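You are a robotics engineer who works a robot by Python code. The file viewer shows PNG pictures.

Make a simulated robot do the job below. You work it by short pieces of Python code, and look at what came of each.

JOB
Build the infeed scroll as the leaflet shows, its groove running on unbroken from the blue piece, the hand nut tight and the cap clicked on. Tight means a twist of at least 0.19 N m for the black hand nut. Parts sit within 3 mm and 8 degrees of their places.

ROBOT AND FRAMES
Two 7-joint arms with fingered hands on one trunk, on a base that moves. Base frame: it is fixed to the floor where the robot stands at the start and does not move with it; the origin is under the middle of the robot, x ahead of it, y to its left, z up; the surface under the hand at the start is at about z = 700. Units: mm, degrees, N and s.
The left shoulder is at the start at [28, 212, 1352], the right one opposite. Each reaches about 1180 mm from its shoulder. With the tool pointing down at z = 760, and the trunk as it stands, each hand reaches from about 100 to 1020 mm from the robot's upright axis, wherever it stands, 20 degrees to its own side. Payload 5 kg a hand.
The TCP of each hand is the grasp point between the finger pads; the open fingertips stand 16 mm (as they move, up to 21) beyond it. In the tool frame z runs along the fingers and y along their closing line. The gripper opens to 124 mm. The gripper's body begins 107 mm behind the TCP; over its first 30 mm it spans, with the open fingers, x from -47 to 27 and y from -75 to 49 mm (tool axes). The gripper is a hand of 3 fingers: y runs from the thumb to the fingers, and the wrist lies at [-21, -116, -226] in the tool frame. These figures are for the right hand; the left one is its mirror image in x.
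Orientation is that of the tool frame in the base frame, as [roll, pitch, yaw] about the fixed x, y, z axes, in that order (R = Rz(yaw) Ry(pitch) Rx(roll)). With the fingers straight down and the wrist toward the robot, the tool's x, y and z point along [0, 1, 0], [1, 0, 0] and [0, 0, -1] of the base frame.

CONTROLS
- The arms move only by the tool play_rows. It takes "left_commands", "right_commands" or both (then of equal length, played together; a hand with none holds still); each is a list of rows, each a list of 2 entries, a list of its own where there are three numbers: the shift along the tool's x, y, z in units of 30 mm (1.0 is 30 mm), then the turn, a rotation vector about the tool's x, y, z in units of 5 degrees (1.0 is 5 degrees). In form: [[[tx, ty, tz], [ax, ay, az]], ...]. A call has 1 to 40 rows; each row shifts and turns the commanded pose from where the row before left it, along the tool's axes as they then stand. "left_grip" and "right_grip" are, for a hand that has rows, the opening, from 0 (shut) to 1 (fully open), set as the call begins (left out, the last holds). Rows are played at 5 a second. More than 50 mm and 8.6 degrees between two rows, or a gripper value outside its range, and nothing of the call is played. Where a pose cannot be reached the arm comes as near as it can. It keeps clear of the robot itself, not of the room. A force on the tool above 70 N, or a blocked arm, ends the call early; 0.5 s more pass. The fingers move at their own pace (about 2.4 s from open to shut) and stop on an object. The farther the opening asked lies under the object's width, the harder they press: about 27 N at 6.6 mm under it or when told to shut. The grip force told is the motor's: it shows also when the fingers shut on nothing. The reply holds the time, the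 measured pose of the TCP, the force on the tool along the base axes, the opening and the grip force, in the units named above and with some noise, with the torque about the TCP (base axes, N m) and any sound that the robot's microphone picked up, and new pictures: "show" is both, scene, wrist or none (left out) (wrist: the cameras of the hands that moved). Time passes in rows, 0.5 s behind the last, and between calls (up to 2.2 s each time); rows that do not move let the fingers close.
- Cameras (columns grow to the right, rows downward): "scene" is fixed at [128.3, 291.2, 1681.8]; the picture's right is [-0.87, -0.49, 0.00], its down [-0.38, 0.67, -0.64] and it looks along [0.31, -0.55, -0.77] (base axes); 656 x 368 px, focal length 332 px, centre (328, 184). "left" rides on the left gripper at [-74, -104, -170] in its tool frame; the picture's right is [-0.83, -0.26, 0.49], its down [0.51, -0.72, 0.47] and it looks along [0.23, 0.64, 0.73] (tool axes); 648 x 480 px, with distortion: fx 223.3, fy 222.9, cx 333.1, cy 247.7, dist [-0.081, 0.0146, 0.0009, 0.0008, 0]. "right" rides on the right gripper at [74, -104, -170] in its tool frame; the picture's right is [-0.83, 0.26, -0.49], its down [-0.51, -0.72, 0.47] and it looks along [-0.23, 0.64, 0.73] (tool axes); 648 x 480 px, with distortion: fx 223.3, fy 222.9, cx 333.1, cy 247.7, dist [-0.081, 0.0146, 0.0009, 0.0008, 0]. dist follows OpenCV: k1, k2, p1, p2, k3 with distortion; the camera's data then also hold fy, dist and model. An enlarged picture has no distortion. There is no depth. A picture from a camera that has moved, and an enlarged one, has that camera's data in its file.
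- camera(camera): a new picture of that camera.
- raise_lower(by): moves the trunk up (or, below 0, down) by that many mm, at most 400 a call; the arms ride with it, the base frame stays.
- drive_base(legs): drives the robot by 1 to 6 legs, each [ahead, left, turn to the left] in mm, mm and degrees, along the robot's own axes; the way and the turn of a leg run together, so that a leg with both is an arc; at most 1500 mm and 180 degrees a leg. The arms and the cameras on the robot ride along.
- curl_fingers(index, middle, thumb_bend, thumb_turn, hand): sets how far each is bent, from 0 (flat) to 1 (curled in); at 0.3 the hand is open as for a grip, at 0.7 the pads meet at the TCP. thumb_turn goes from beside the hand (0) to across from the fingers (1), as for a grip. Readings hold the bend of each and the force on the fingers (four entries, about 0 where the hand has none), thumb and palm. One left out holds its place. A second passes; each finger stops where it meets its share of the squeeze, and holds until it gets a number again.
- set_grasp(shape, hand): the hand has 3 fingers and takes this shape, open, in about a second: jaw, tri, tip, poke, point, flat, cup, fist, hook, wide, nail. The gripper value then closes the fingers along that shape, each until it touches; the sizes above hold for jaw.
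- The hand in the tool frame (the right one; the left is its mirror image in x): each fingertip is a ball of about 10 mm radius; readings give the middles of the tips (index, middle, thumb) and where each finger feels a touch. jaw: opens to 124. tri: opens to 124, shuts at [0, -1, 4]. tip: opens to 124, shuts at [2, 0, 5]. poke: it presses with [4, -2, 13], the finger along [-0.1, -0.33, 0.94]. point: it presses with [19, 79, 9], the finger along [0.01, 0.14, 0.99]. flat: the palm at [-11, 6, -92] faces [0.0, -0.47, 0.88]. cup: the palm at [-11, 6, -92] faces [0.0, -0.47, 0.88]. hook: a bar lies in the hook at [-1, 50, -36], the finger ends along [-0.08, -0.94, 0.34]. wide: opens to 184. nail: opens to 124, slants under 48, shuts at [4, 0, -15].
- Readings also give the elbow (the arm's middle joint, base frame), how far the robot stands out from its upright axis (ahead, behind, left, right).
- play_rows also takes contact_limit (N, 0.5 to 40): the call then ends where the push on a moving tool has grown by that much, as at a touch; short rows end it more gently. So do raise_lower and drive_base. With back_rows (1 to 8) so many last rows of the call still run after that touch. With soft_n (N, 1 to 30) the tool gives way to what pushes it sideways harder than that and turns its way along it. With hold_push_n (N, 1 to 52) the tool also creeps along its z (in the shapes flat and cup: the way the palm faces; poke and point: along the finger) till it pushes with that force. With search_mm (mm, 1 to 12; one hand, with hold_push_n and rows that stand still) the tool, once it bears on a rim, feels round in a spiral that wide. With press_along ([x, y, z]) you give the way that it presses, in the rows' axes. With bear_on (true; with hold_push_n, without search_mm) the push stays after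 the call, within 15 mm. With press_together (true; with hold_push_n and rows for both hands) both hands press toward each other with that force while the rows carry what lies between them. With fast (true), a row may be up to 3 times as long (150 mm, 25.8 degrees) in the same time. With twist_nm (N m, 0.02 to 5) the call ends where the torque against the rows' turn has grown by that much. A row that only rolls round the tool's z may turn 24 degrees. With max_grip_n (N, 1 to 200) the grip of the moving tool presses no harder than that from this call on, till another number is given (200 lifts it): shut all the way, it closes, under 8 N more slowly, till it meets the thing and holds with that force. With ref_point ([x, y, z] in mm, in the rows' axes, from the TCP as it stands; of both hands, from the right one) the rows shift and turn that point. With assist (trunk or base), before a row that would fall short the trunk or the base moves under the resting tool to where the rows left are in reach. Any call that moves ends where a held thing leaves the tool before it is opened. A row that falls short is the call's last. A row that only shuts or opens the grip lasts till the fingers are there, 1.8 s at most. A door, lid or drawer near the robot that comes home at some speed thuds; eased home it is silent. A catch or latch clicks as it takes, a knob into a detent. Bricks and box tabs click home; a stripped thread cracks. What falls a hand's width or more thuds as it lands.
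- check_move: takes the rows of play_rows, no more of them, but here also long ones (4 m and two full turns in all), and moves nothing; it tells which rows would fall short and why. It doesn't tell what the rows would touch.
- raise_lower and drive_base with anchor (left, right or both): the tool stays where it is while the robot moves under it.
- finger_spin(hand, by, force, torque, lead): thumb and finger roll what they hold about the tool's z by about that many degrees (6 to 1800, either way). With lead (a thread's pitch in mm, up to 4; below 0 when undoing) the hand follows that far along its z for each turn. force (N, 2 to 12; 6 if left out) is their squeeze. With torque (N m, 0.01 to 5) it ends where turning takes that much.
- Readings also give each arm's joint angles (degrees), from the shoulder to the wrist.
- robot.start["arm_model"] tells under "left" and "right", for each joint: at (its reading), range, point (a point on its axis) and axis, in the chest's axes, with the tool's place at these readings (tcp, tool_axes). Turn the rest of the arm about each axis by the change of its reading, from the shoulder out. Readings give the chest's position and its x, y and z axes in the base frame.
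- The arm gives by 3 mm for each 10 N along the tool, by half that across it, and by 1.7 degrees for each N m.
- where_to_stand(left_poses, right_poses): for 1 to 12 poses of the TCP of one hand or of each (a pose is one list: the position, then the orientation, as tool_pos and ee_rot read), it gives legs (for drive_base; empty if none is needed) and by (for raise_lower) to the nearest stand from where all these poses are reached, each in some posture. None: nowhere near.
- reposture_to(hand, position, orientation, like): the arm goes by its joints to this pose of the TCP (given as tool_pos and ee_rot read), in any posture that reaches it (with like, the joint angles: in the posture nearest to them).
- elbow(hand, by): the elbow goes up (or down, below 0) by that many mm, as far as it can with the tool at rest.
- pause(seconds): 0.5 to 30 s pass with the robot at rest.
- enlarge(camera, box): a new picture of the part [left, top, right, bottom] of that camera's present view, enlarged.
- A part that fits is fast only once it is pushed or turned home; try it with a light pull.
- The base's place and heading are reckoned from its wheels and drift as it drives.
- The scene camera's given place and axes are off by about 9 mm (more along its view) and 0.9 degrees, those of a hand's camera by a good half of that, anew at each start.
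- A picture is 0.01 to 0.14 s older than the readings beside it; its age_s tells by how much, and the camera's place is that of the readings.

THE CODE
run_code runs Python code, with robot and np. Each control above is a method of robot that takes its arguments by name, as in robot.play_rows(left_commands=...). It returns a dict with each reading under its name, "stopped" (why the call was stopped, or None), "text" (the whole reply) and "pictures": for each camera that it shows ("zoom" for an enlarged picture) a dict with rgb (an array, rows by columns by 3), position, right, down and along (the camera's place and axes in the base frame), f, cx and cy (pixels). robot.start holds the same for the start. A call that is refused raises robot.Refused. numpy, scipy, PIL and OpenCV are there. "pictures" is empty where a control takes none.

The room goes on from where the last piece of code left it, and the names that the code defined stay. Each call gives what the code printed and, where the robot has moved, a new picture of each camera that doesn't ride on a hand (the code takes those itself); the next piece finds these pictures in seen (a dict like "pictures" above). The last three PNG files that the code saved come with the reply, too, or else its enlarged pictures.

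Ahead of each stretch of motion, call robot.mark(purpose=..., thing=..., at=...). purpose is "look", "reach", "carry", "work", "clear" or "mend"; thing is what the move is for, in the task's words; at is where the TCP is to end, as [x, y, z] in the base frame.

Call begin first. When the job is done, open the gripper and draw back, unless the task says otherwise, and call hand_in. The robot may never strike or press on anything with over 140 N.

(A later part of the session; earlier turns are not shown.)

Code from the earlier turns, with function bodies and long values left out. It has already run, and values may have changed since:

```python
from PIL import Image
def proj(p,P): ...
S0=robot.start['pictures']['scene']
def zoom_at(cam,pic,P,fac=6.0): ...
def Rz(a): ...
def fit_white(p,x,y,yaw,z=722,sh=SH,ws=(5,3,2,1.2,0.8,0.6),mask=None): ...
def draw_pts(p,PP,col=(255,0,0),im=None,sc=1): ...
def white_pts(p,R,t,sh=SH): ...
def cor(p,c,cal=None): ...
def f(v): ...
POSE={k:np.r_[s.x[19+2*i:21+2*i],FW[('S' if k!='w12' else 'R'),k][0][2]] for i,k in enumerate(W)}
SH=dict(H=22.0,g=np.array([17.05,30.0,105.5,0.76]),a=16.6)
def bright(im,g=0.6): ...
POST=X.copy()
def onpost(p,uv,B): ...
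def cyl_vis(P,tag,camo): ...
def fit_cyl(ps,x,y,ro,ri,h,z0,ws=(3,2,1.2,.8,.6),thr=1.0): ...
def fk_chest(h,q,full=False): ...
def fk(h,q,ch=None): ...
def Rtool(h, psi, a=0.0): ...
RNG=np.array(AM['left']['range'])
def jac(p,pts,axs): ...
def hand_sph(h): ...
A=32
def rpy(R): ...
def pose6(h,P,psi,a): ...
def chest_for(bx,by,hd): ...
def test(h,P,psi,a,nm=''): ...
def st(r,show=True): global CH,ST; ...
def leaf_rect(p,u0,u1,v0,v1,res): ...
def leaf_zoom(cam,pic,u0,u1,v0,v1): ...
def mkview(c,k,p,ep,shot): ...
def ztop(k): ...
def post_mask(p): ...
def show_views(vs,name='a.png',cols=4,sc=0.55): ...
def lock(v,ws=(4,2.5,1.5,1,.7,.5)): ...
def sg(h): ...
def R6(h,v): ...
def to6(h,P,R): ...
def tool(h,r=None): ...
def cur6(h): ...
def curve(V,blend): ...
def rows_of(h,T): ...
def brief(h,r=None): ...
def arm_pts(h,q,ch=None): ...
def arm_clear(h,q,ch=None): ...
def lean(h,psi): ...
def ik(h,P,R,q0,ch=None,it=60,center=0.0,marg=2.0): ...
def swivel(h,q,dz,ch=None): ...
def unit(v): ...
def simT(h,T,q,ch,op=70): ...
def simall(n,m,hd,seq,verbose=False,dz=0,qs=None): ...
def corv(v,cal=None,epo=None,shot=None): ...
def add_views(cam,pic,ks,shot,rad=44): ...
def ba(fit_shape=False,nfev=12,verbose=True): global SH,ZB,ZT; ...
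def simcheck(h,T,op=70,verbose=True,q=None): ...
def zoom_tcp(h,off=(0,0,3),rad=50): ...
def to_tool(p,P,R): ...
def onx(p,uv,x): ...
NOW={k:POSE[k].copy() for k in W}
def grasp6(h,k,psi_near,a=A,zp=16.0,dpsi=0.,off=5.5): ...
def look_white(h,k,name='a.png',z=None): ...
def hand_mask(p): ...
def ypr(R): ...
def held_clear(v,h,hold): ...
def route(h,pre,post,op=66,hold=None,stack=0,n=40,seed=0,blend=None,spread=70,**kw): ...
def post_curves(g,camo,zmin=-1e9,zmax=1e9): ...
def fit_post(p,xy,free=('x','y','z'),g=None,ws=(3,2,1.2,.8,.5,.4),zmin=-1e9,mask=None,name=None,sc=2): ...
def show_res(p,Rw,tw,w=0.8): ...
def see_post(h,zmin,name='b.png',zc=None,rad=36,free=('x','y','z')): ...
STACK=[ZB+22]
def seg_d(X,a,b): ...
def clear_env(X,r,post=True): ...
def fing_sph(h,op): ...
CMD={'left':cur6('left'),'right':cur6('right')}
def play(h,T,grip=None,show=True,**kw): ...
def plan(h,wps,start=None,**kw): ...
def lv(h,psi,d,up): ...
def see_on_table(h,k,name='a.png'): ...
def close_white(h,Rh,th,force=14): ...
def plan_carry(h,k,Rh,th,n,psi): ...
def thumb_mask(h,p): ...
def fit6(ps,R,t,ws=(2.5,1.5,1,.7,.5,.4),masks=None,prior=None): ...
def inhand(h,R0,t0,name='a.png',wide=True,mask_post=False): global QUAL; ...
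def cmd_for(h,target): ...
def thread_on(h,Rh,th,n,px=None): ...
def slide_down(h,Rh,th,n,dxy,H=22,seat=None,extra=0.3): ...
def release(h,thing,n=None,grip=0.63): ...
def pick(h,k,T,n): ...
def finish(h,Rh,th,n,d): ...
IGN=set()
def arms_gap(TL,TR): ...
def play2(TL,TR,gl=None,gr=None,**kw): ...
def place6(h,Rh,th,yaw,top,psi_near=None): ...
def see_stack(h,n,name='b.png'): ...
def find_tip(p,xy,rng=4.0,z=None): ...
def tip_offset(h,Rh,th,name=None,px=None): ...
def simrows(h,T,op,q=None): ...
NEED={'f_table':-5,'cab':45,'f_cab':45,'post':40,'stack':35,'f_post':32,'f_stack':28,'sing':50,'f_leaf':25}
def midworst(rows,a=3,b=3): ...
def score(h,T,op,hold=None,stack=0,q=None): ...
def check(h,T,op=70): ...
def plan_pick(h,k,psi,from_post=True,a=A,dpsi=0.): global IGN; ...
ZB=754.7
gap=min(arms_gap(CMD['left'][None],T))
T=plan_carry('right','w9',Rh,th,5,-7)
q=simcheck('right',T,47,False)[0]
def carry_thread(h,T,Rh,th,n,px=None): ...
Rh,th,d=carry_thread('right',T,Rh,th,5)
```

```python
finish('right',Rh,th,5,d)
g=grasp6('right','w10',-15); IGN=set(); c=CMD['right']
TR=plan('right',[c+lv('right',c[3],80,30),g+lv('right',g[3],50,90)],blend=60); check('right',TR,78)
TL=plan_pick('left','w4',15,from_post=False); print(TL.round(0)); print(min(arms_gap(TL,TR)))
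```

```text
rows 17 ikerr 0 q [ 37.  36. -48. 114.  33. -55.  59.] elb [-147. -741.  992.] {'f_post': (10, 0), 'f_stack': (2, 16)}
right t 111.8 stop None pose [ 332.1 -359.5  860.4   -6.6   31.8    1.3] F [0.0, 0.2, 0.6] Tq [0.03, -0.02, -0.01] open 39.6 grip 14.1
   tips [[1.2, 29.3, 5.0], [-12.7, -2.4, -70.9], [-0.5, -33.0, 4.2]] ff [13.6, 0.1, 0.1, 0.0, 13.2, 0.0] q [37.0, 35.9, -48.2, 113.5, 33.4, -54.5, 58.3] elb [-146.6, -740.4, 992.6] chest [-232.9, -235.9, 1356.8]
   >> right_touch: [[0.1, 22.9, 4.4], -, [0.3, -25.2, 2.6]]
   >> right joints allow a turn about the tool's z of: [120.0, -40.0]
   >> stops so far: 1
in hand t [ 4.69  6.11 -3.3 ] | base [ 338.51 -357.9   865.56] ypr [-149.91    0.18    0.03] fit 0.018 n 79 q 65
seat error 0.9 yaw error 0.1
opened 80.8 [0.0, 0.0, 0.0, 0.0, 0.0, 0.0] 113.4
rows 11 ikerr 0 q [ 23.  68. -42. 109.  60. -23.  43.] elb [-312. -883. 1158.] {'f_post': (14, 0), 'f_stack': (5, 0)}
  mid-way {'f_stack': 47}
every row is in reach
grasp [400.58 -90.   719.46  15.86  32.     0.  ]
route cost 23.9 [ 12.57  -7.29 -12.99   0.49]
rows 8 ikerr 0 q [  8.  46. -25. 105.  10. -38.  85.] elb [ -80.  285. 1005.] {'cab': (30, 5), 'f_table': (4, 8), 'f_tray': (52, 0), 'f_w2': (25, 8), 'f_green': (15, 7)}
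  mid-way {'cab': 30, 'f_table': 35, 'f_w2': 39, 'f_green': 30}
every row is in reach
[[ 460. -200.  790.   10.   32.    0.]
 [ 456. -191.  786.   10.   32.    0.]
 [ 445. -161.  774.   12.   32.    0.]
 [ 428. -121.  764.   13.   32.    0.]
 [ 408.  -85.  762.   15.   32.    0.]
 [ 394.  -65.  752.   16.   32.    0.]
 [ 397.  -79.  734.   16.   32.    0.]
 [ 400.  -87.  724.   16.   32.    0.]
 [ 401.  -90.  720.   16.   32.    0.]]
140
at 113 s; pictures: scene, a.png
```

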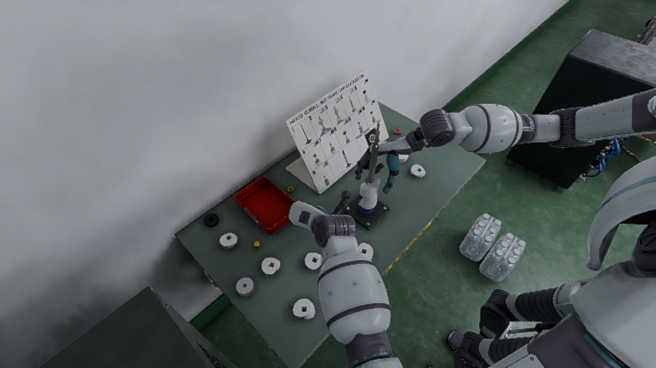

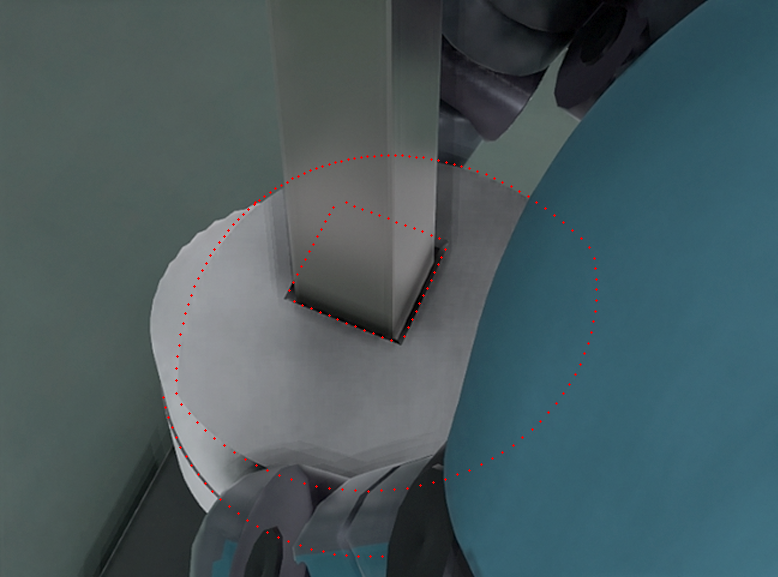

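```python
def pick2(h,k,TL,TR,n):
    T=TL if h=='left' else TR
    robot.mark(purpose='reach',thing='white scroll piece %d'%n,at=T[-1][:3].tolist())
    r=play2(TL,TR); assert not r['stopped']
    Rh,th=see_on_table(h,k,'b.png'); assert QUAL>45
    P,R=tool(h); assert np.linalg.norm((R@th+P)[:2]-NOW[k][:2])<6
    return close_white(h,Rh,th)
Rh,th=pick2('left','w4',TL,TR,6)
T=plan_carry('left','w4',Rh,th,6,-97); print(T.round(0)); print(min(arms_gap(T,CMD['right'][None])))
q=simcheck('left',T,47,False)[0]; simcheck('left',plan('left',[T[-1]+[0,0,-258,0,0,0]],start=T[-1]),47,q=q)
```

```text
left t 116.0 stop None pose [399.9 -90.9 719.5  15.8  32.2   0.2] F [-0.2, 0.8, -0.3] Tq [0.02, 0.03, 0.0] open 77.1 grip 0.0
   tips [[-0.2, 48.7, 4.9], [13.1, -5.4, -57.2], [0.4, -49.9, 2.5]] ff [0.0, 0.0, 0.1, 0.1, 0.1, 0.0] q [8.6, 45.4, -24.6, 105.4, 10.9, -38.3, 84.5] elb [-77.2, 288.4, 1002.7] chest [-232.9, -235.9, 1356.5]
   >> left joints allow a turn about the tool's z of: [320.0, -130.0]
   >> right joints allow a turn about the tool's z of: [150.0, 0.0]
   >> stops so far: 1
right t 116.0 stop None pose [ 225.8 -662.9  810.2  -13.4   32.1   -0.1] F [-0.5, 0.3, -0.1] Tq [0.01, -0.01, -0.01] open 81.4 grip 0.0
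   tips [[-0.4, 48.7, 4.4], [-13.0, -4.4, -56.4], [-0.4, -49.4, 3.7]] ff [0.1, 0.1, 0.0, 0.1, 0.0, 0.0] q [23.0, 68.3, -42.1, 108.5, 60.0, -22.1, 43.3] elb [-311.4, -884.6, 1159.3] chest [-232.9, -235.9, 1356.5]
   >> left joints allow a turn about the tool's z of: [320.0, -130.0]
   >> right joints allow a turn about the tool's z of: [150.0, 0.0]
   >> stops so far: 1
in hand t [-3.43 -4.15 -3.79] | base [396.15 -92.87 724.55] ypr [51.87  0.04  0.04] fit 0.025 n 110 q 89
   off by [ 0.52 -0.16  1.85] 0.002324749711874574
type A correction [ 3.55 -0.17  1.48]
left t 117.9 stop None pose [403.7 -90.9 721.6  15.8  32.2   0.2] F [0.0, -0.2, 0.7] Tq [0.01, -0.03, -0.02] open 45.4 grip 14.1
   tips [[-1.5, 29.1, 4.7], [13.2, -3.8, -60.0], [0.2, -34.3, 2.8]] ff [8.3, 0.0, 0.1, 0.0, 8.2, 0.0] q [8.9, 45.5, -24.7, 105.2, 11.2, -38.4, 84.4] elb [-78.9, 286.7, 1005.9] chest [-232.6, -236.0, 1356.4]
   >> left_mean force: [-0.09, 0.02, 0.08]
   >> left_touch: [[-1.0, 22.2, 4.0], -, [1.3, -26.9, 1.7]]
   >> right_mean force: [0.04, 0.12, -0.22]
   >> left joints allow a turn about the tool's z of: [320.0, -130.0]
   >> stops so far: 1
in hand t [-0.81 -6.79 -2.65] | base [396.97 -92.04 724.29] ypr [50.99  0.01 -0.15] fit 0.029 n 94 q 67
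hover [ 336.18 -361.39 1139.6   -94.94   32.07    0.29]
route cost 34.3 [ 141.9  -140.13   70.46    0.47]
rows 20 ikerr 0 q [ 74.  31. -50.  93. 107. -91. -13.] elb [ 260.   89. 1162.] {'cab': (32, 3), 'f_post': (20, 20), 'f_table': (5, 0), 'f_w2': (31, 0), 'f_green': (27, 0)}
  mid-way {'cab': 32, 'f_post': 45}
every row is in reach
held clearance 17.316412950486892
[[ 404.  -91.  722.   16.   32.    0.]
 [ 404.  -91.  733.   16.   32.    0.]
 [ 406.  -95.  765.   15.   32.    0.]
 [ 419. -122.  797.   10.   32.    0.]
 [ 433. -153.  826.    4.   32.    0.]
 [ 447. -183.  854.   -1.   32.    0.]
 [ 461. -213.  883.   -7.   32.    0.]
 [ 475. -243.  912.  -13.   32.    0.]
 [ 486. -273.  942.  -19.   32.    0.]
 [ 495. -302.  974.  -27.   32.    0.]
 [ 498. -326. 1004.  -35.   32.    0.]
 [ 495. -345. 1031.  -42.   32.    0.]
 [ 487. -357. 1054.  -50.   32.    0.]
 [ 473. -364. 1075.  -58.   32.    0.]
 [ 455. -366. 1093.  -66.   32.    0.]
 [ 434. -366. 1109.  -74.   32.    0.]
 [ 414. -366. 1125.  -81.   32.    0.]
 [ 393. -365. 1142.  -89.   32.    0.]
 [ 364. -364. 1148.  -95.   32.    0.]
 [ 343. -362. 1142.  -95.   32.    0.]
 [ 336. -361. 1140.  -95.   32.    0.]]
320
rows 9 ikerr 0 q [ 59.  29. -56.  82.  98. -81. -32.] elb [ 203.   84. 1065.] {'post': (63, 7), 'f_post': (8, 2), 'f_stack': (1, 9)}
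at 118 s; pictures: scene, b.png
```

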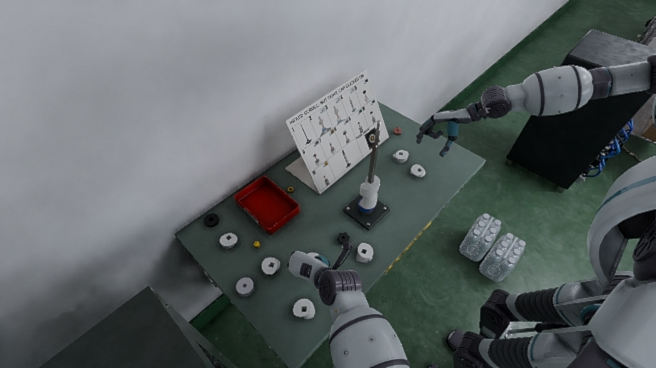

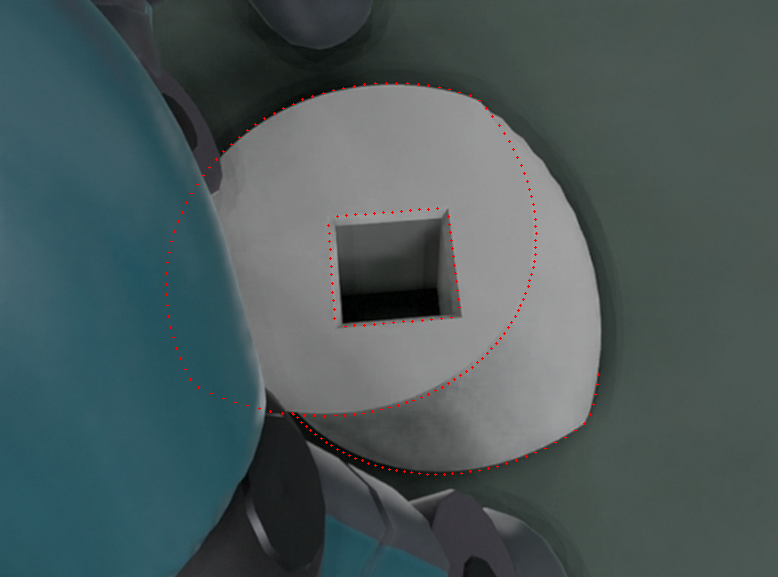

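```python
Rh,th,d=carry_thread('left',T,Rh,th,6,px=np.array([338.4,-355.6]))
```

```text
left t 122.4 stop None pose [ 336.8 -361.  1138.1  -94.7   32.2    0.1] F [0.2, 0.3, -0.4] Tq [-0.01, 0.04, -0.02] open 42.0 grip 13.9
   tips [[-1.5, 29.1, 4.7], [12.5, -2.4, -71.2], [-0.9, -32.8, 4.4]] ff [12.4, 0.0, 0.0, 0.0, 12.1, 0.0] q [72.3, 30.1, -47.5, 93.3, 105.7, -92.3, -12.2] elb [256.9, 84.3, 1150.1] chest [-232.5, -236.2, 1356.3]
   >> left_touch: [[-0.9, 22.0, 4.4], -, [0.9, -25.2, 3.9]]
   >> left joints allow a turn about the tool's z of: [90.0, -220.0]
   >> stops so far: 1
in hand t [-0.57 -6.36 -2.14] | base [ 337.98 -354.72 1140.22] ypr [-58.84   0.18   0.  ] fit 0.026 n 112 q 82
stack top seen at (array([ 338.66, -357.74,  570.07]), 0.03790105587152095, 149)
aim [ 338.4 -355.6]
correction [ 0.32 -0.87 -2.91 -1.05 -0.1  -0.18]
left t 125.0 stop None pose [ 337.7 -363.5 1091.2  -95.6   32.1    0.2] F [-0.3, 0.0, 0.4] Tq [-0.03, -0.02, 0.0] open 41.9 grip 13.9
   tips [[-1.5, 29.1, 4.7], [12.5, -2.4, -71.2], [0.3, -32.7, 4.2]] ff [12.5, 0.0, 0.1, 0.1, 12.1, 0.0] q [69.2, 29.7, -48.6, 91.9, 103.7, -91.3, -16.2] elb [247.3, 85.2, 1130.4] chest [-232.6, -236.0, 1356.4]
   >> left_touch: [[-1.1, 22.5, 4.4], -, [0.9, -25.0, 2.3]]
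   >> left joints allow a turn about the tool's z of: [120.0, -220.0]
   >> stops so far: 1
in hand t [-1.03 -7.39 -1.05] | base [ 338.12 -356.11 1092.66] ypr [-60.12  -0.14  -0.12] fit 0.018 n 79 q 65
post [ 338.4  -357.35] score 146 post - hole [ 0.28 -1.24]
at 125 s; pictures: scene, c.png, a.png, b.png
```

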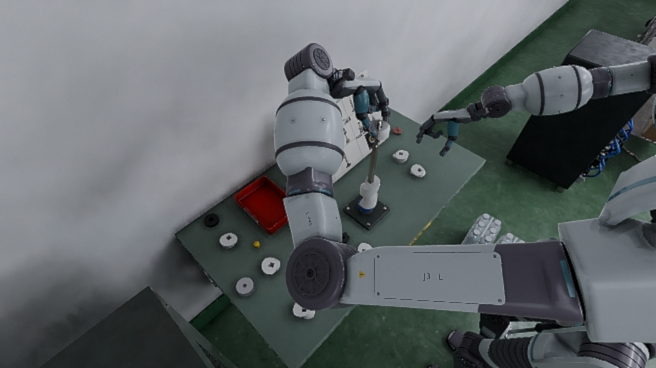

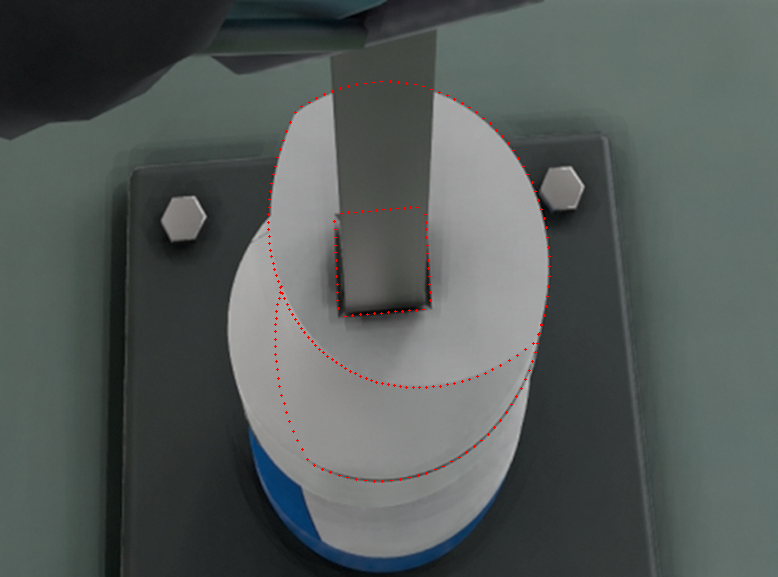

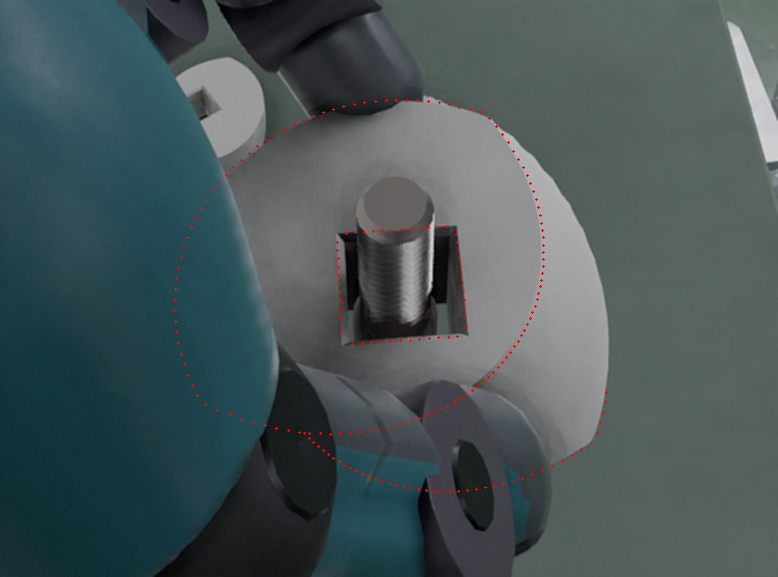

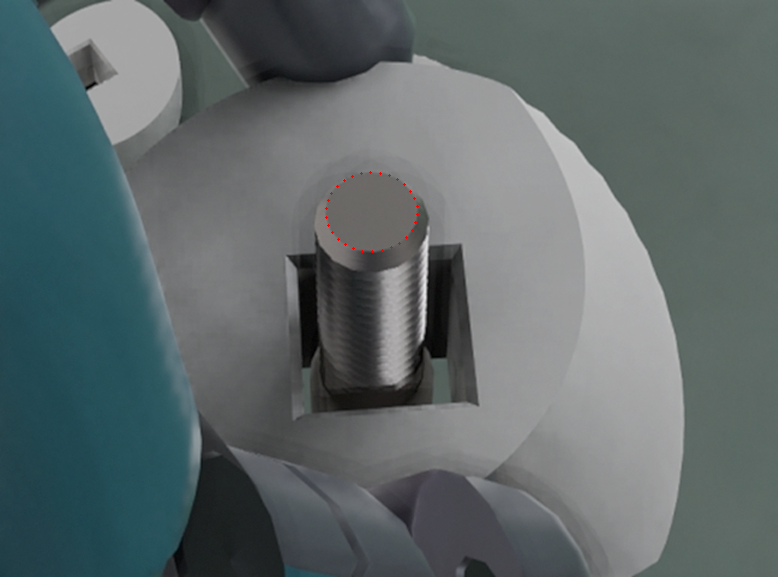

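```python
finish('left',Rh,th,6,d)
T=plan_pick('left','w2',20); print(T.round(0))
```

```text
rows 16 ikerr 0 q [ 59.  27. -53.  81.  96. -84. -33.] elb [ 200.   76. 1058.] {'post': (62, 11), 'f_post': (6, 1), 'f_stack': (3, 16)}
left t 128.4 stop None pose [ 338.3 -362.9  885.6  -95.7   32.3    0. ] F [0.8, 0.1, 2.5] Tq [0.03, -0.03, 0.03] open 41.9 grip 14.2
   tips [[-1.5, 29.1, 4.7], [12.5, -2.4, -71.2], [1.7, -33.5, 3.5]] ff [12.9, 0.0, 0.0, 0.1, 12.4, 0.0] q [58.8, 27.7, -53.8, 81.3, 96.6, -83.3, -32.4] elb [201.9, 77.1, 1058.3] chest [-232.9, -236.0, 1356.5]
   >> left_touch: [[-0.9, 22.7, 4.1], -, [1.4, -24.4, 2.7]]
   >> left joints allow a turn about the tool's z of: [120.0, -220.0]
   >> stops so far: 1
in hand t [-3.11 -6.44 -1.64] | base [ 337.19 -356.32  888.65] ypr [-61.12   0.03  -0.25] fit 0.021 n 89 q 68
seat error 1.9 yaw error -1.1
opened 77.6 [0.0, 0.0, 0.0, 0.1, 0.0, 0.0] 130.0
grasp [509.8  -11.01 719.46  21.24  32.     0.  ]
route cost 32.7 [-114.58  -12.46 -124.64    0.72]
rows 22 ikerr 0 q [ 15.  40. -15.  92.  24. -37.  67.] elb [-48. 247. 981.] {'post': (62, 0), 'cab': (36, 14), 'f_post': (15, 0), 'f_table': (4, 22), 'f_stack': (0, 0), 'f_plate': (65, 10), 'f_w7': (19, 12), 'f_nut': (30, 12), 'f_green': (25, 15), 'f_pulley': (20, 22)}
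  mid-way {'cab': 36, 'f_table': 18, 'f_stack': 31, 'f_w7': 19, 'f_nut': 30, 'f_green': 25, 'f_pulley': 25}
every row is in reach
[[ 338. -363.  885.  -96.   32.    0.]
 [ 348. -365.  889.  -96.   32.    0.]
 [ 378. -368.  902.  -96.   32.    0.]
 [ 413. -365.  912.  -93.   32.    0.]
 [ 408. -348.  893.  -85.   32.    0.]
 [ 401. -331.  875.  -77.   32.    0.]
 [ 394. -314.  856.  -69.   32.    0.]
 [ 387. -296.  837.  -61.   32.    0.]
 [ 380. -279.  818.  -53.   32.    0.]
 [ 374. -261.  799.  -46.   32.    0.]
 [ 369. -242.  782.  -38.   32.    0.]
 [ 368. -221.  767.  -30.   32.    0.]
 [ 369. -198.  753.  -22.   32.    0.]
 [ 374. -172.  743.  -14.   32.    0.]
 [ 385. -141.  736.   -6.   32.    0.]
 [ 405. -104.  735.    1.   32.    0.]
 [ 430.  -68.  742.    7.   32.    0.]
 [ 456.  -33.  749.   13.   32.    0.]
 [ 479.   -1.  756.   18.   32.    0.]
 [ 499.   13.  751.   21.   32.    0.]
 [ 506.   -0.  734.   21.   32.    0.]
 [ 509.   -8.  724.   21.   32.    0.]
 [ 510.  -11.  720.   21.   32.    0.]]
at 130 s; pictures: scene, a.png
```

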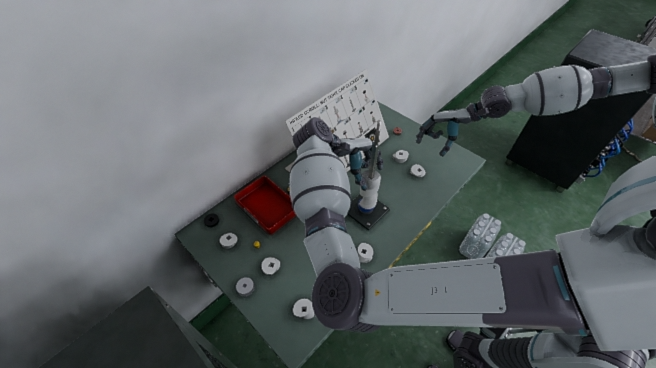

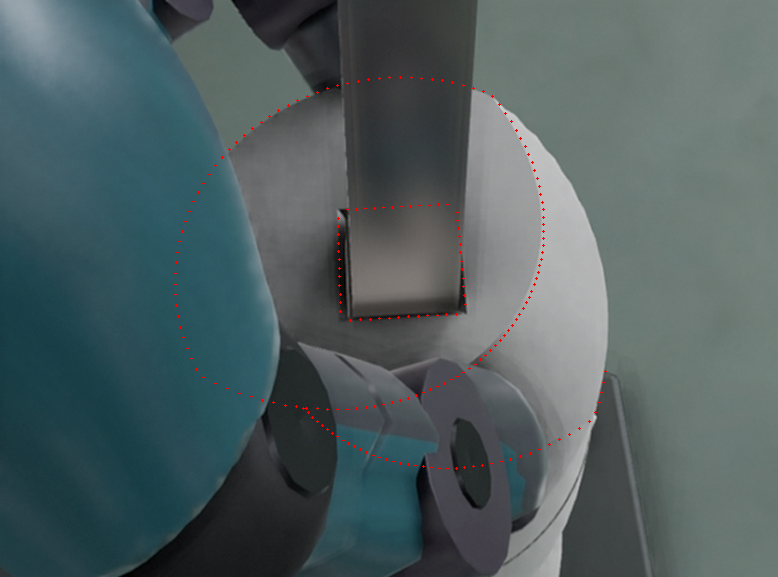

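```python
NEED['cab']=27; NEED['f_table']=25
T=plan_pick('left','w2',20); print(T.round(0))
```

```text
grasp [509.8  -11.01 719.46  21.24  32.     0.  ]
route cost 22.4 [0.  0.  0.  0.5]
rows 21 ikerr 0 q [ 16.  44. -20.  92.  23. -36.  73.] elb [ -35.  266. 1002.] {'post': (62, 0), 'cab': (27, 16), 'f_post': (15, 0), 'f_table': (4, 21), 'f_stack': (0, 0), 'f_pulley': (20, 21)}
  mid-way {'cab': 27, 'f_table': 34, 'f_pulley': 26}
every row is in reach
[[ 338. -363.  885.  -96.   32.    0.]
 [ 348. -365.  889.  -96.   32.    0.]
 [ 378. -368.  902.  -96.   32.    0.]
 [ 417. -363.  915.  -93.   32.    0.]
 [ 424. -336.  906.  -85.   32.    0.]
 [ 430. -310.  895.  -77.   32.    0.]
 [ 435. -283.  884.  -70.   32.    0.]
 [ 440. -257.  874.  -62.   32.    0.]
 [ 446. -230.  863.  -54.   32.    0.]
 [ 451. -204.  852.  -46.   32.    0.]
 [ 456. -177.  842.  -38.   32.    0.]
 [ 462. -151.  831.  -30.   32.    0.]
 [ 467. -124.  820.  -22.   32.    0.]
 [ 472.  -98.  810.  -14.   32.    0.]
 [ 478.  -71.  799.   -7.   32.    0.]
 [ 483.  -45.  788.    1.   32.    0.]
 [ 489.  -18.  778.    9.   32.    0.]
 [ 493.    6.  768.   16.   32.    0.]
 [ 500.   13.  751.   21.   32.    0.]
 [ 506.   -0.  734.   21.   32.    0.]
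 [ 509.   -8.  724.   21.   32.    0.]
 [ 510.  -11.  720.   21.   32.    0.]]
at 130 s; pictures: scene
```

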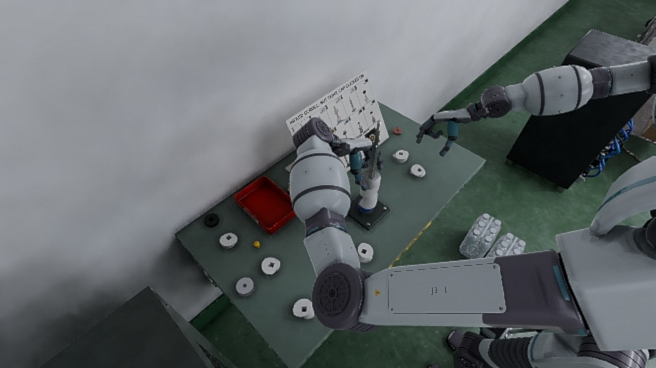

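```python
Rh,th=pick('left','w2',T,7)
def scene_stack(n,name='a.png'):
    z=ZB+22*n; p=cor(zoom_at('scene',cor(S0,'S'),[*POST[:2],z-30]),'S')
    a,b=proj(p,[[*POST[:2],z],[*POST[:2],z+120]]); d=unit(b-a); ppm=p['f']/np.dot(np.r_[POST[:2],z]-p['position'],p['along'])
    mk=lambda uv: ~((np.abs((uv-a)@[-d[1],d[0]])<12*ppm)&((uv-a)@d>0))
    u=fit_white(p,*POSE['blue'][:2],120+90*n,z=z,sh=SH,ws=(2,1.2,.8,.6),mask=mk)
    print('scene: top piece',u,'height/lateral error',np.round(np.array(onpost(p,proj(p,[*u[0][:2],z])[0],POSE['blue'][:2]))-[ZB0+22*n,0],2))
    Image.fromarray(bright(draw_pts(p,white_pts(p,Rz(u[0][2]),np.r_[u[0][:2],z]),sc=3),.8)[:,600:1400]).save(name)
ZB0=POST[2]; scene_stack(6)
T=plan_carry('left','w2',Rh,th,7,-7); print(T.round(0)); print(min(arms_gap(T,CMD['right'][None])))
q=simcheck('left',T,47,False)[0]; simcheck('left',plan('left',[T[-1]+[0,0,-236,0,0,0]],start=T[-1]),47,q=q)
```

```text
left t 134.6 stop None pose [511.1  -9.8 722.3  20.9  32.1  -0.1] F [0.1, -0.6, -0.6] Tq [-0.02, 0.0, 0.0] open 78.3 grip 0.1
   tips [[0.1, 48.5, 5.3], [12.8, -4.6, -55.5], [1.0, -50.4, 4.4]] ff [0.0, 0.0, 0.0, 0.0, 0.0, 0.0] q [15.6, 42.5, -17.8, 91.5, 23.9, -36.1, 70.0] elb [-39.2, 257.9, 993.7] chest [-232.9, -236.0, 1356.5]
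   >> left joints allow a turn about the tool's z of: [330.0, -150.0]
   >> stops so far: 1
in hand t [-2.15 -6.98 -1.64] | base [504.92 -13.18 724.82] ypr [57.22  0.03 -0.03] fit 0.026 n 96 q 72
   off by [-0.2   0.98  2.12] -0.017587197001773802
type A correction [ 0.91 -0.93 -1.01]
left t 136.5 stop None pose [512.1 -11.1 720.6  20.9  32.1  -0.1] F [-0.1, 0.5, 0.3] Tq [0.0, 0.02, 0.05] open 42.5 grip 13.8
   tips [[-1.2, 28.1, 4.3], [12.0, -3.9, -59.1], [-0.5, -35.6, 2.7]] ff [7.9, 0.0, 0.1, 0.0, 7.8, 0.0] q [15.8, 42.3, -17.8, 91.3, 23.8, -36.1, 69.9] elb [-37.0, 258.6, 995.7] chest [-232.6, -236.0, 1356.5]
   >> left_mean force: [0.11, -0.08, 0.31]
   >> left_touch: [[-1.5, 21.3, 5.3], -, [0.0, -25.9, 2.0]]
   >> right_mean force: [0.18, 0.04, -0.04]
   >> left joints allow a turn about the tool's z of: [330.0, -150.0]
   >> stops so far: 1
in hand t [-0.82 -8.18 -2.89] | base [504.16 -13.24 723.47] ypr [56.5   1.12  1.05] fit 0.043 n 92 q 58
scene: top piece (array([ 338.06, -355.65,  658.98]), 0.07625327022796183, 141) height/lateral error [-0.05  0.25]
hover [ 345.64 -356.32 1139.65   -6.35   32.29   -1.9 ]
route cost 18.5 [10.07 30.5  73.89  0.6 ]
rows 17 ikerr 0 q [ 52.  34. -35. 132.  35. -89.  78.] elb [ 166.  139. 1049.] {'cab': (28, 6), 'f_post': (18, 17), 'f_table': (3, 0), 'f_pulley': (20, 0), 'lim4': (51, 14)}
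  mid-way {'cab': 28, 'f_post': 46}
every row is in reach
held clearance 16.704695030519133
[[ 511.  -12.  720.   21.   32.   -0.]
 [ 511.  -12.  731.   21.   32.   -0.]
 [ 510.  -14.  762.   21.   32.   -0.]
 [ 502.  -28.  802.   19.   32.   -0.]
 [ 492.  -45.  839.   17.   32.   -0.]
 [ 482.  -62.  877.   14.   32.   -1.]
 [ 472.  -79.  914.   12.   32.   -1.]
 [ 461.  -98.  951.   10.   32.   -1.]
 [ 450. -119.  986.    7.   32.   -1.]
 [ 437. -143. 1019.    5.   32.   -1.]
 [ 423. -170. 1049.    3.   32.   -1.]
 [ 408. -199. 1075.    1.   32.   -1.]
 [ 392. -231. 1098.   -1.   32.   -2.]
 [ 376. -264. 1120.   -3.   32.   -2.]
 [ 359. -297. 1141.   -5.   32.   -2.]
 [ 349. -329. 1147.   -6.   32.   -2.]
 [ 346. -350. 1142.   -6.   32.   -2.]
 [ 346. -356. 1140.   -6.   32.   -2.]]
342
rows 8 ikerr 0 q [ 32.  36. -42. 121.  18. -63.  75.] elb [ 49. 181. 979.] {'post': (67, 6), 'f_post': (6, 2), 'f_stack': (0, 8), 'lim4': (57, 0)}
at 136 s; pictures: scene, b.png, a.png
```

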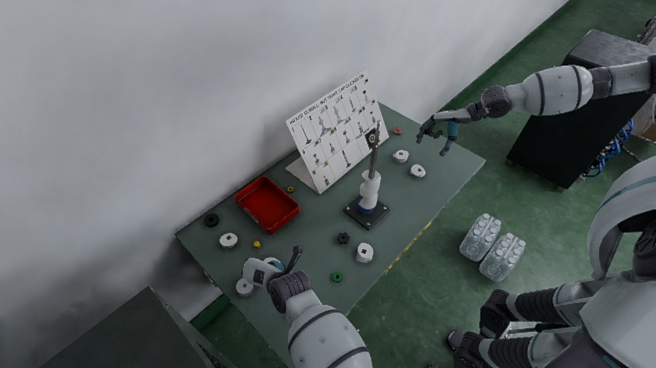

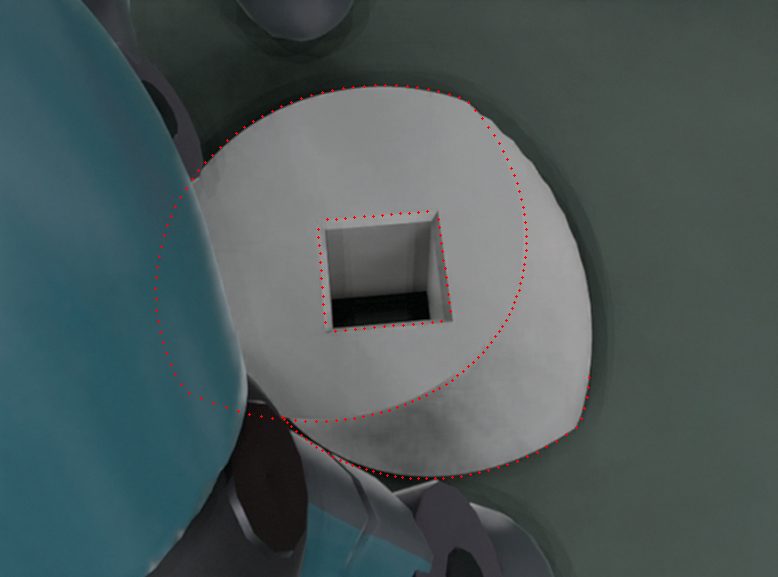

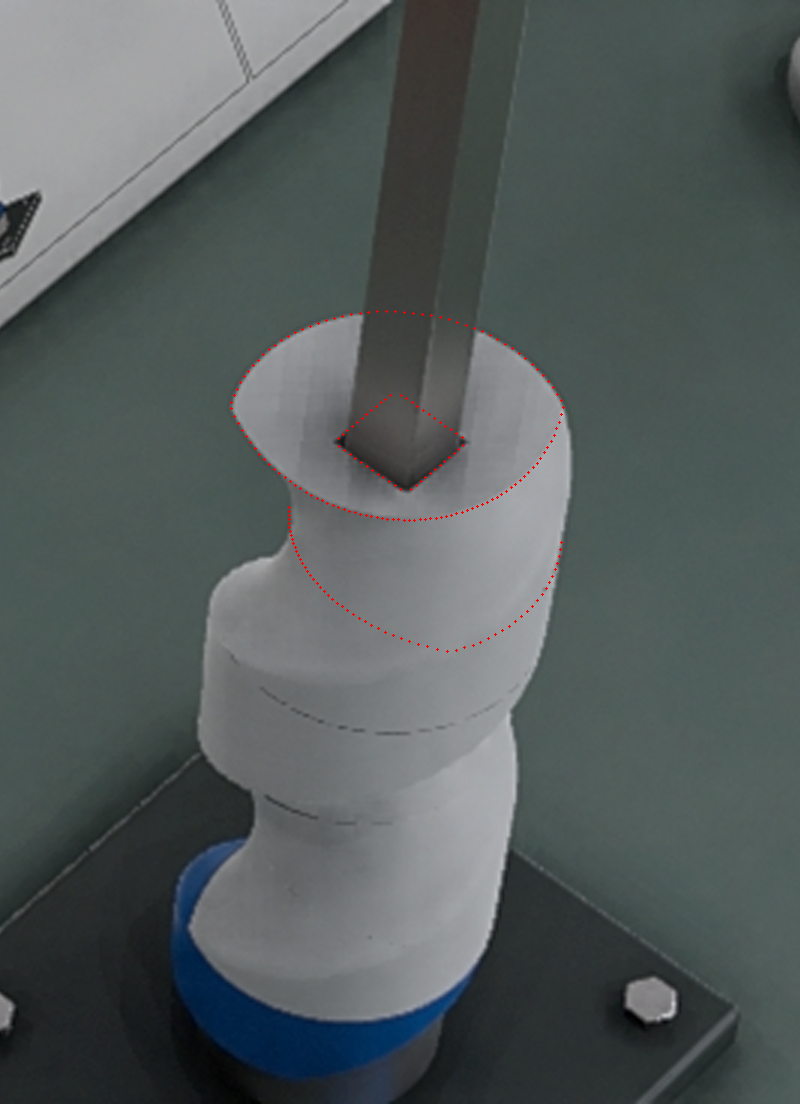

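```python
def carry_thread(h,T,Rh,th,n,px=None):
    robot.mark(purpose='carry',thing='white scroll piece %d'%n,at=[float(T[-1][0]),float(T[-1][1]),float(ZB+22*n-5)])
    if ST[h+'_finger forces'][0]<2.5: T=np.vstack([T[:1],T])
    r=play(h,T); assert not r['stopped']
    R2,t2=inhand(h,Rh,th,None); assert QUAL>40 and np.linalg.norm(t2-th)<6
    u=see_stack(h,n-1,'c.png')
    if px is None:
        assert u[1]<0.08 and np.linalg.norm(u[0][:2]-POST[:2])<4
        px=0.85*u[0][:2]+0.15*POST[:2]
    print('aim',px)
    R3,t3=thread_on(h,R2,t2,n,px)
    d,p=tip_offset(h,R3,t3,'b.png')
    return R3,t3,d
Rh,th,d=carry_thread('left',T,Rh,th,7)
```

```text
left t 140.3 stop None pose [ 346.8 -358.  1139.5   -6.7   32.2   -2.2] F [0.6, 0.1, -0.6] Tq [0.02, -0.02, 0.02] open 41.8 grip 13.8
   tips [[-1.2, 28.1, 4.3], [11.6, -2.9, -70.4], [-0.4, -33.9, 3.4]] ff [12.7, 0.0, 0.1, 0.0, 12.6, 0.1] q [51.5, 33.4, -35.3, 132.4, 35.0, -89.3, 77.3] elb [167.8, 138.3, 1044.5] chest [-232.7, -235.8, 1356.5]
   >> left_touch: [[-1.4, 22.0, 4.5], -, [-0.1, -25.3, 2.0]]
   >> left joints allow a turn about the tool's z of: [250.0, -80.0]
   >> stops so far: 1
in hand t [-1.24 -8.87 -3.5 ] | base [ 337.94 -356.32 1142.83] ypr [29.78 -1.04 -0.91] fit 0.030 n 108 q 84
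stack top seen at (array([ 338.68, -354.58,  658.64]), 0.043587887373605694, 150)
aim [ 338.54 -354.7 ]
correction [ 0.53  1.71 -5.75  1.29 -0.13  1.62]
left t 142.8 stop None pose [ 346.4 -355.9 1087.    -5.3   32.1   -0.3] F [0.0, -0.4, -1.4] Tq [-0.01, -0.01, 0.0] open 39.8 grip 13.9
   tips [[-1.1, 30.0, 4.9], [11.6, -2.9, -70.4], [-0.5, -32.6, 3.9]] ff [12.9, 0.0, 0.0, 0.0, 12.8, 0.1] q [46.6, 34.3, -36.3, 131.0, 32.0, -85.1, 76.6] elb [138.2, 148.0, 1024.7] chest [-232.7, -236.0, 1356.5]
   >> left_touch: [[-1.6, 22.2, 5.6], -, [-0.4, -24.6, 2.9]]
   >> left joints allow a turn about the tool's z of: [250.0, -90.0]
   >> stops so far: 1
in hand t [-2.03 -7.6  -3.39] | base [ 338.82 -355.14 1090.92] ypr [31.36  1.25  0.63] fit 0.019 n 79 q 69
post [ 337.7  -355.02] score 118 post - hole [-1.12  0.12]
at 143 s; pictures: scene, c.png, a.png, b.png
```

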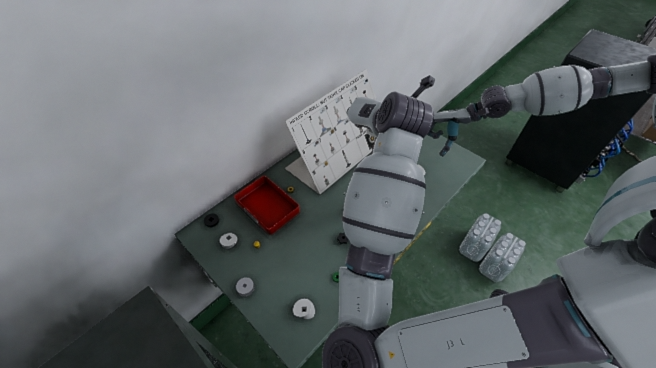

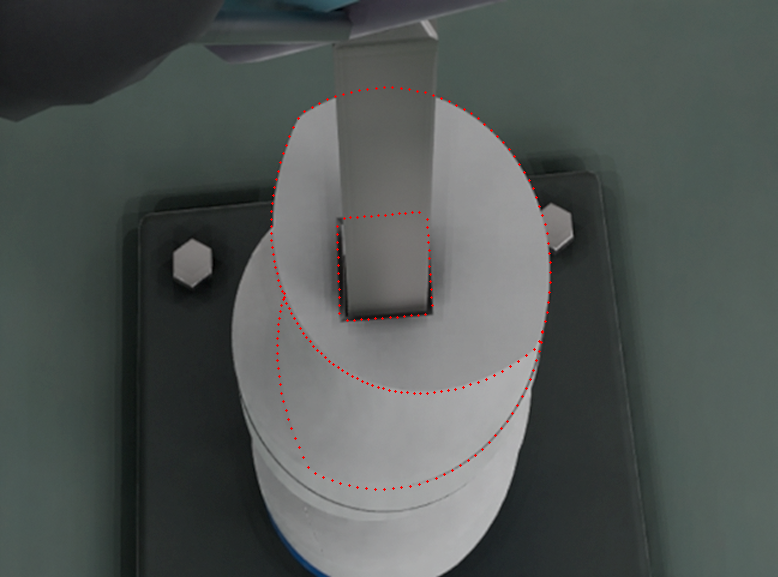

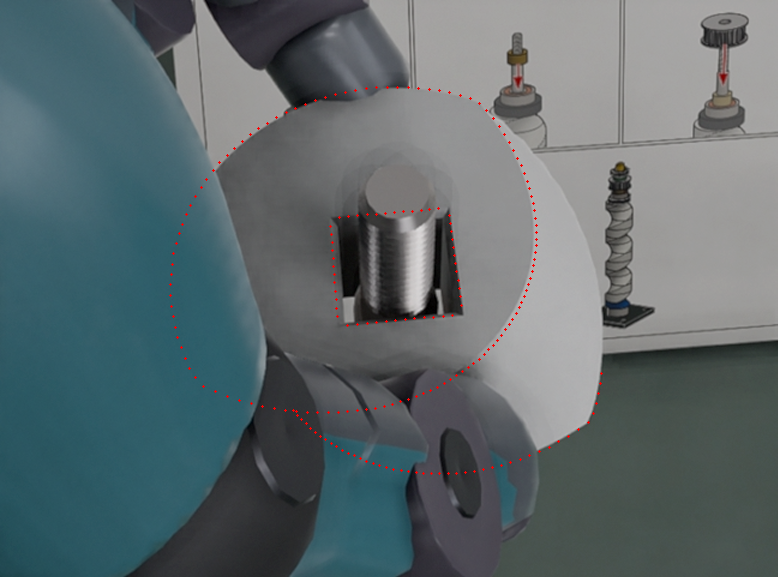

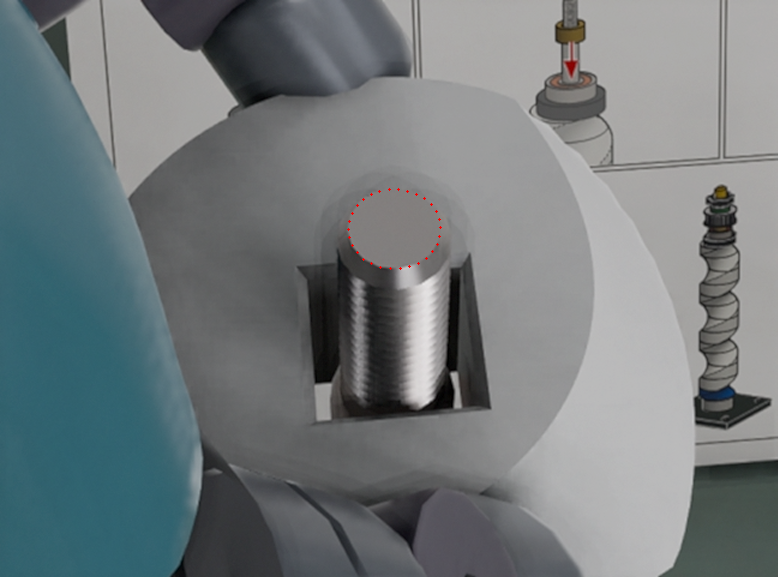

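```python
finish('left',Rh,th,7,d)
c=CMD['left']; Tp=plan('left',[c+lv('left',c[3],80,30),[450,-170,810,5,A,0]],blend=40); qpark=simcheck('left',Tp,78)[0]
IGN={'w5'}
for psi,dp in ((-50,0),(-35,15),(-68,-18),(112,-18),(128,0)):
    for a in (24,32):
        g=grasp6('left','w5',psi,a=a,dpsi=dp)
        Tt=plan('left',[g+lv('left',g[3],25,42),g],start=Tp[-1],blend=25); rows,q=simrows('left',Tt,78,qpark)
        w=midworst(rows,0,0); print(psi,a,q.round(0),fk('left',q)[2][3].round(0),'err %.0f'%max(x['_e'] for x in rows),{k:int(x) for k,x in w.items() if x<40 and k!='f_table'})
        for dz in (-200,-100,100):
            q2=swivel('left',q,dz); print('      ',dz,q2.round(0),fk('left',q2)[2][3].round(0),{k:int(x) for k,x in arm_clear('left',q2).items() if x<60})
```

```text
rows 15 ikerr 0 q [ 32.  35. -41. 121.  19. -65.  74.] elb [ 50. 178. 979.] {'post': (64, 10), 'f_post': (5, 0), 'f_stack': (2, 15), 'lim4': (65, 0)}
left t 146.0 stop None pose [ 346.9 -355.6  905.9   -5.3   32.1   -0.3] F [0.0, 0.5, 1.2] Tq [0.01, 0.04, 0.03] open 39.5 grip 15.1
   tips [[-1.5, 28.0, 4.9], [11.6, -2.9, -70.4], [0.0, -33.0, 4.0]] ff [13.8, 0.0, 0.0, 0.0, 13.6, 0.0] q [32.3, 35.6, -41.6, 121.2, 19.3, -64.4, 74.6] elb [50.6, 180.0, 979.1] chest [-233.2, -235.9, 1357.1]
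   >> left_touch: [[-0.7, 21.7, 4.9], -, [0.2, -26.4, 3.3]]
   >> left joints allow a turn about the tool's z of: [60.0, -100.0]
   >> stops so far: 1
in hand t [-1.34 -8.88 -3.61] | base [ 338.11 -354.02  909.63] ypr [29.55  0.14 -0.22] fit 0.022 n 82 q 66
seat error 0.9 yaw error -0.5
opened 79.4 [0.1, 0.0, 0.0, 0.0, 0.1, 0.0] 147.5
rows 9 ikerr 0 q [ 25.  47. -33. 107.  26. -44.  73.] elb [  11.  270. 1026.] {'post': (63, 0), 'cab': (44, 6), 'f_post': (15, 0), 'f_stack': (0, 0)}
-50 24 [ 30.  67. -50.  85. 120. -41. -49.] [  22.  362. 1156.] err 0 {'cab': -13}
       -200 [ 11.  34.   9.  85.  76. -79. -43.] [-79. 221. 956.] {'cab': 25}
       -100 [ 12.  53. -14.  85.  96. -58. -42.] [ -44.  321. 1054.] {'cab': 9}
       100 [  80.   69. -118.   85.  162.  -28.  -76.] [ 113.  345. 1258.] {'cab': 0}
-50 32 [ 31.  64. -48.  79. 126. -50. -51.] [  29.  348. 1136.] err 0 {'cab': -28}
       -200 [ 16.  28.  15.  79.  73. -90. -45.] [-56. 175. 935.] {'cab': 4}
       -100 [ 15.  49. -13.  79. 100. -67. -43.] [ -32.  301. 1036.] {'cab': 3}
       100 [  74.   67. -112.   79.  164.  -39.  -74.] [ 117.  337. 1237.] {'cab': -17}
-35 24 [ 27.  71. -52.  91. 119. -26. -36.] [   7.  379. 1179.] err 0 {'cab': -8}
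       -200 [  4.  38.   7.  91.  77. -64. -29.] [-115.  258.  976.] {'cab': 37}
       -100 [  6.  56. -15.  91.  94. -44. -27.] [ -68.  346. 1077.] {'cab': 6}
       100 [  77.   73. -115.   91.  169.  -16.  -74.] [  88.  363. 1261.] {'cab': 4}
-35 32 [ 25.  68. -47.  85. 129. -34. -43.] [   4.  370. 1156.] err 0 {'cab': -27}
       -200 [  8.  33.  11.  85.  80. -72. -32.] [-103.  226.  954.] {'cab': 12}
       -100 [  8.  53. -12.  85. 102. -51. -32.] [ -66.  329. 1056.] {'cab': 1}
       100 [  65.   72. -102.   85.  167.  -26.  -69.] [  78.  362. 1234.] {'cab': -18}
-68 24 [ 36.  62. -51.  79. 117. -58. -61.] [  49.  335. 1134.] err 0 {'cab': -7}
       -200 [ 20.  26.  14.  79.  66. -99. -60.] [-31. 157. 933.] {'cab': 26}
       -100 [ 20.  48. -16.  79.  94. -75. -56.] [  -8.  288. 1033.] {'cab': 19}
       100 [  75.   66. -109.   79.  149.  -44.  -77.] [ 129.  327. 1234.] {'cab': 1}
-68 32 [ 38.  59. -51.  72. 120. -66. -61.] [  64.  315. 1116.] err 0 {'cab': -14}
       -200 [  28.   15.   29.   72.   49. -114.  -65.] [ 15.  66. 919.] {'cab': 10}
       -100 [ 24.  44. -14.  72.  94. -84. -55.] [  10.  259. 1015.] {'cab': 10}
       100 [  74.   62. -108.   72.  153.  -53.  -76.] [ 144.  308. 1218.] {'cab': -9}
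112 24 [  11.   14.   -7.  103.  -30. -108.  133.] [-123.   69.  886.] err 0 {'lim6': 21}
       -200 [ 10.   0.   5. 103. -43. -99. 121.] [-150.  -33.  873.] {'body': -12}
       -100 [ 10.   0.   5. 103. -43. -99. 121.] [-150.  -33.  873.] {'body': -12}
       100 [  14.   27.  -20.  103.  -15. -113.  147.] [-77. 155. 920.] {}
112 32 [   8.   11.   -6.  104.  -37. -101.  137.] [-151.   52.  881.] err 0 {}
       -200 [  8.   0.   4. 104. -47. -93. 128.] [-174.  -30.  873.] {'body': -20}
       -100 [  8.   0.   4. 104. -47. -93. 128.] [-174.  -30.  873.] {'body': -20}
       100 [  22.   41.  -41.  104.   -2. -113.  171.] [-12. 229. 982.] {}
128 24 [  17.   -1.    6.   97.  -45. -110.  133.] [-102.  -54.  877.] err 0 {'body': -10, 'lim6': 11}
       -200 [  17.    1.    5.   97.  -43. -111.  134.] [-100.  -43.  877.] {'body': 7}
       -100 [  17.    1.    5.   97.  -43. -111.  134.] [-100.  -43.  877.] {'body': 7}
       100 [ 23. -21.  28.  97. -66. -91. 120.] [ -96. -212.  911.] {'body': -75}
128 32 [  14.    4.   -1.   97.  -43. -110.  144.] [-112.  -12.  876.] err 0 {'body': 20, 'lim6': 10}
       -200 [  14.   -0.    3.   97.  -48. -106.  141.] [-119.  -44.  875.] {'body': -5}
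       -100 [  14.   -0.    3.   97.  -48. -106.  141.] [-119.  -44.  875.] {'body': -5}
       100 [  15.   10.   -7.   97.  -36. -114.  149.] [-98.  31. 882.] {}
at 148 s; pictures: scene, a.png
```

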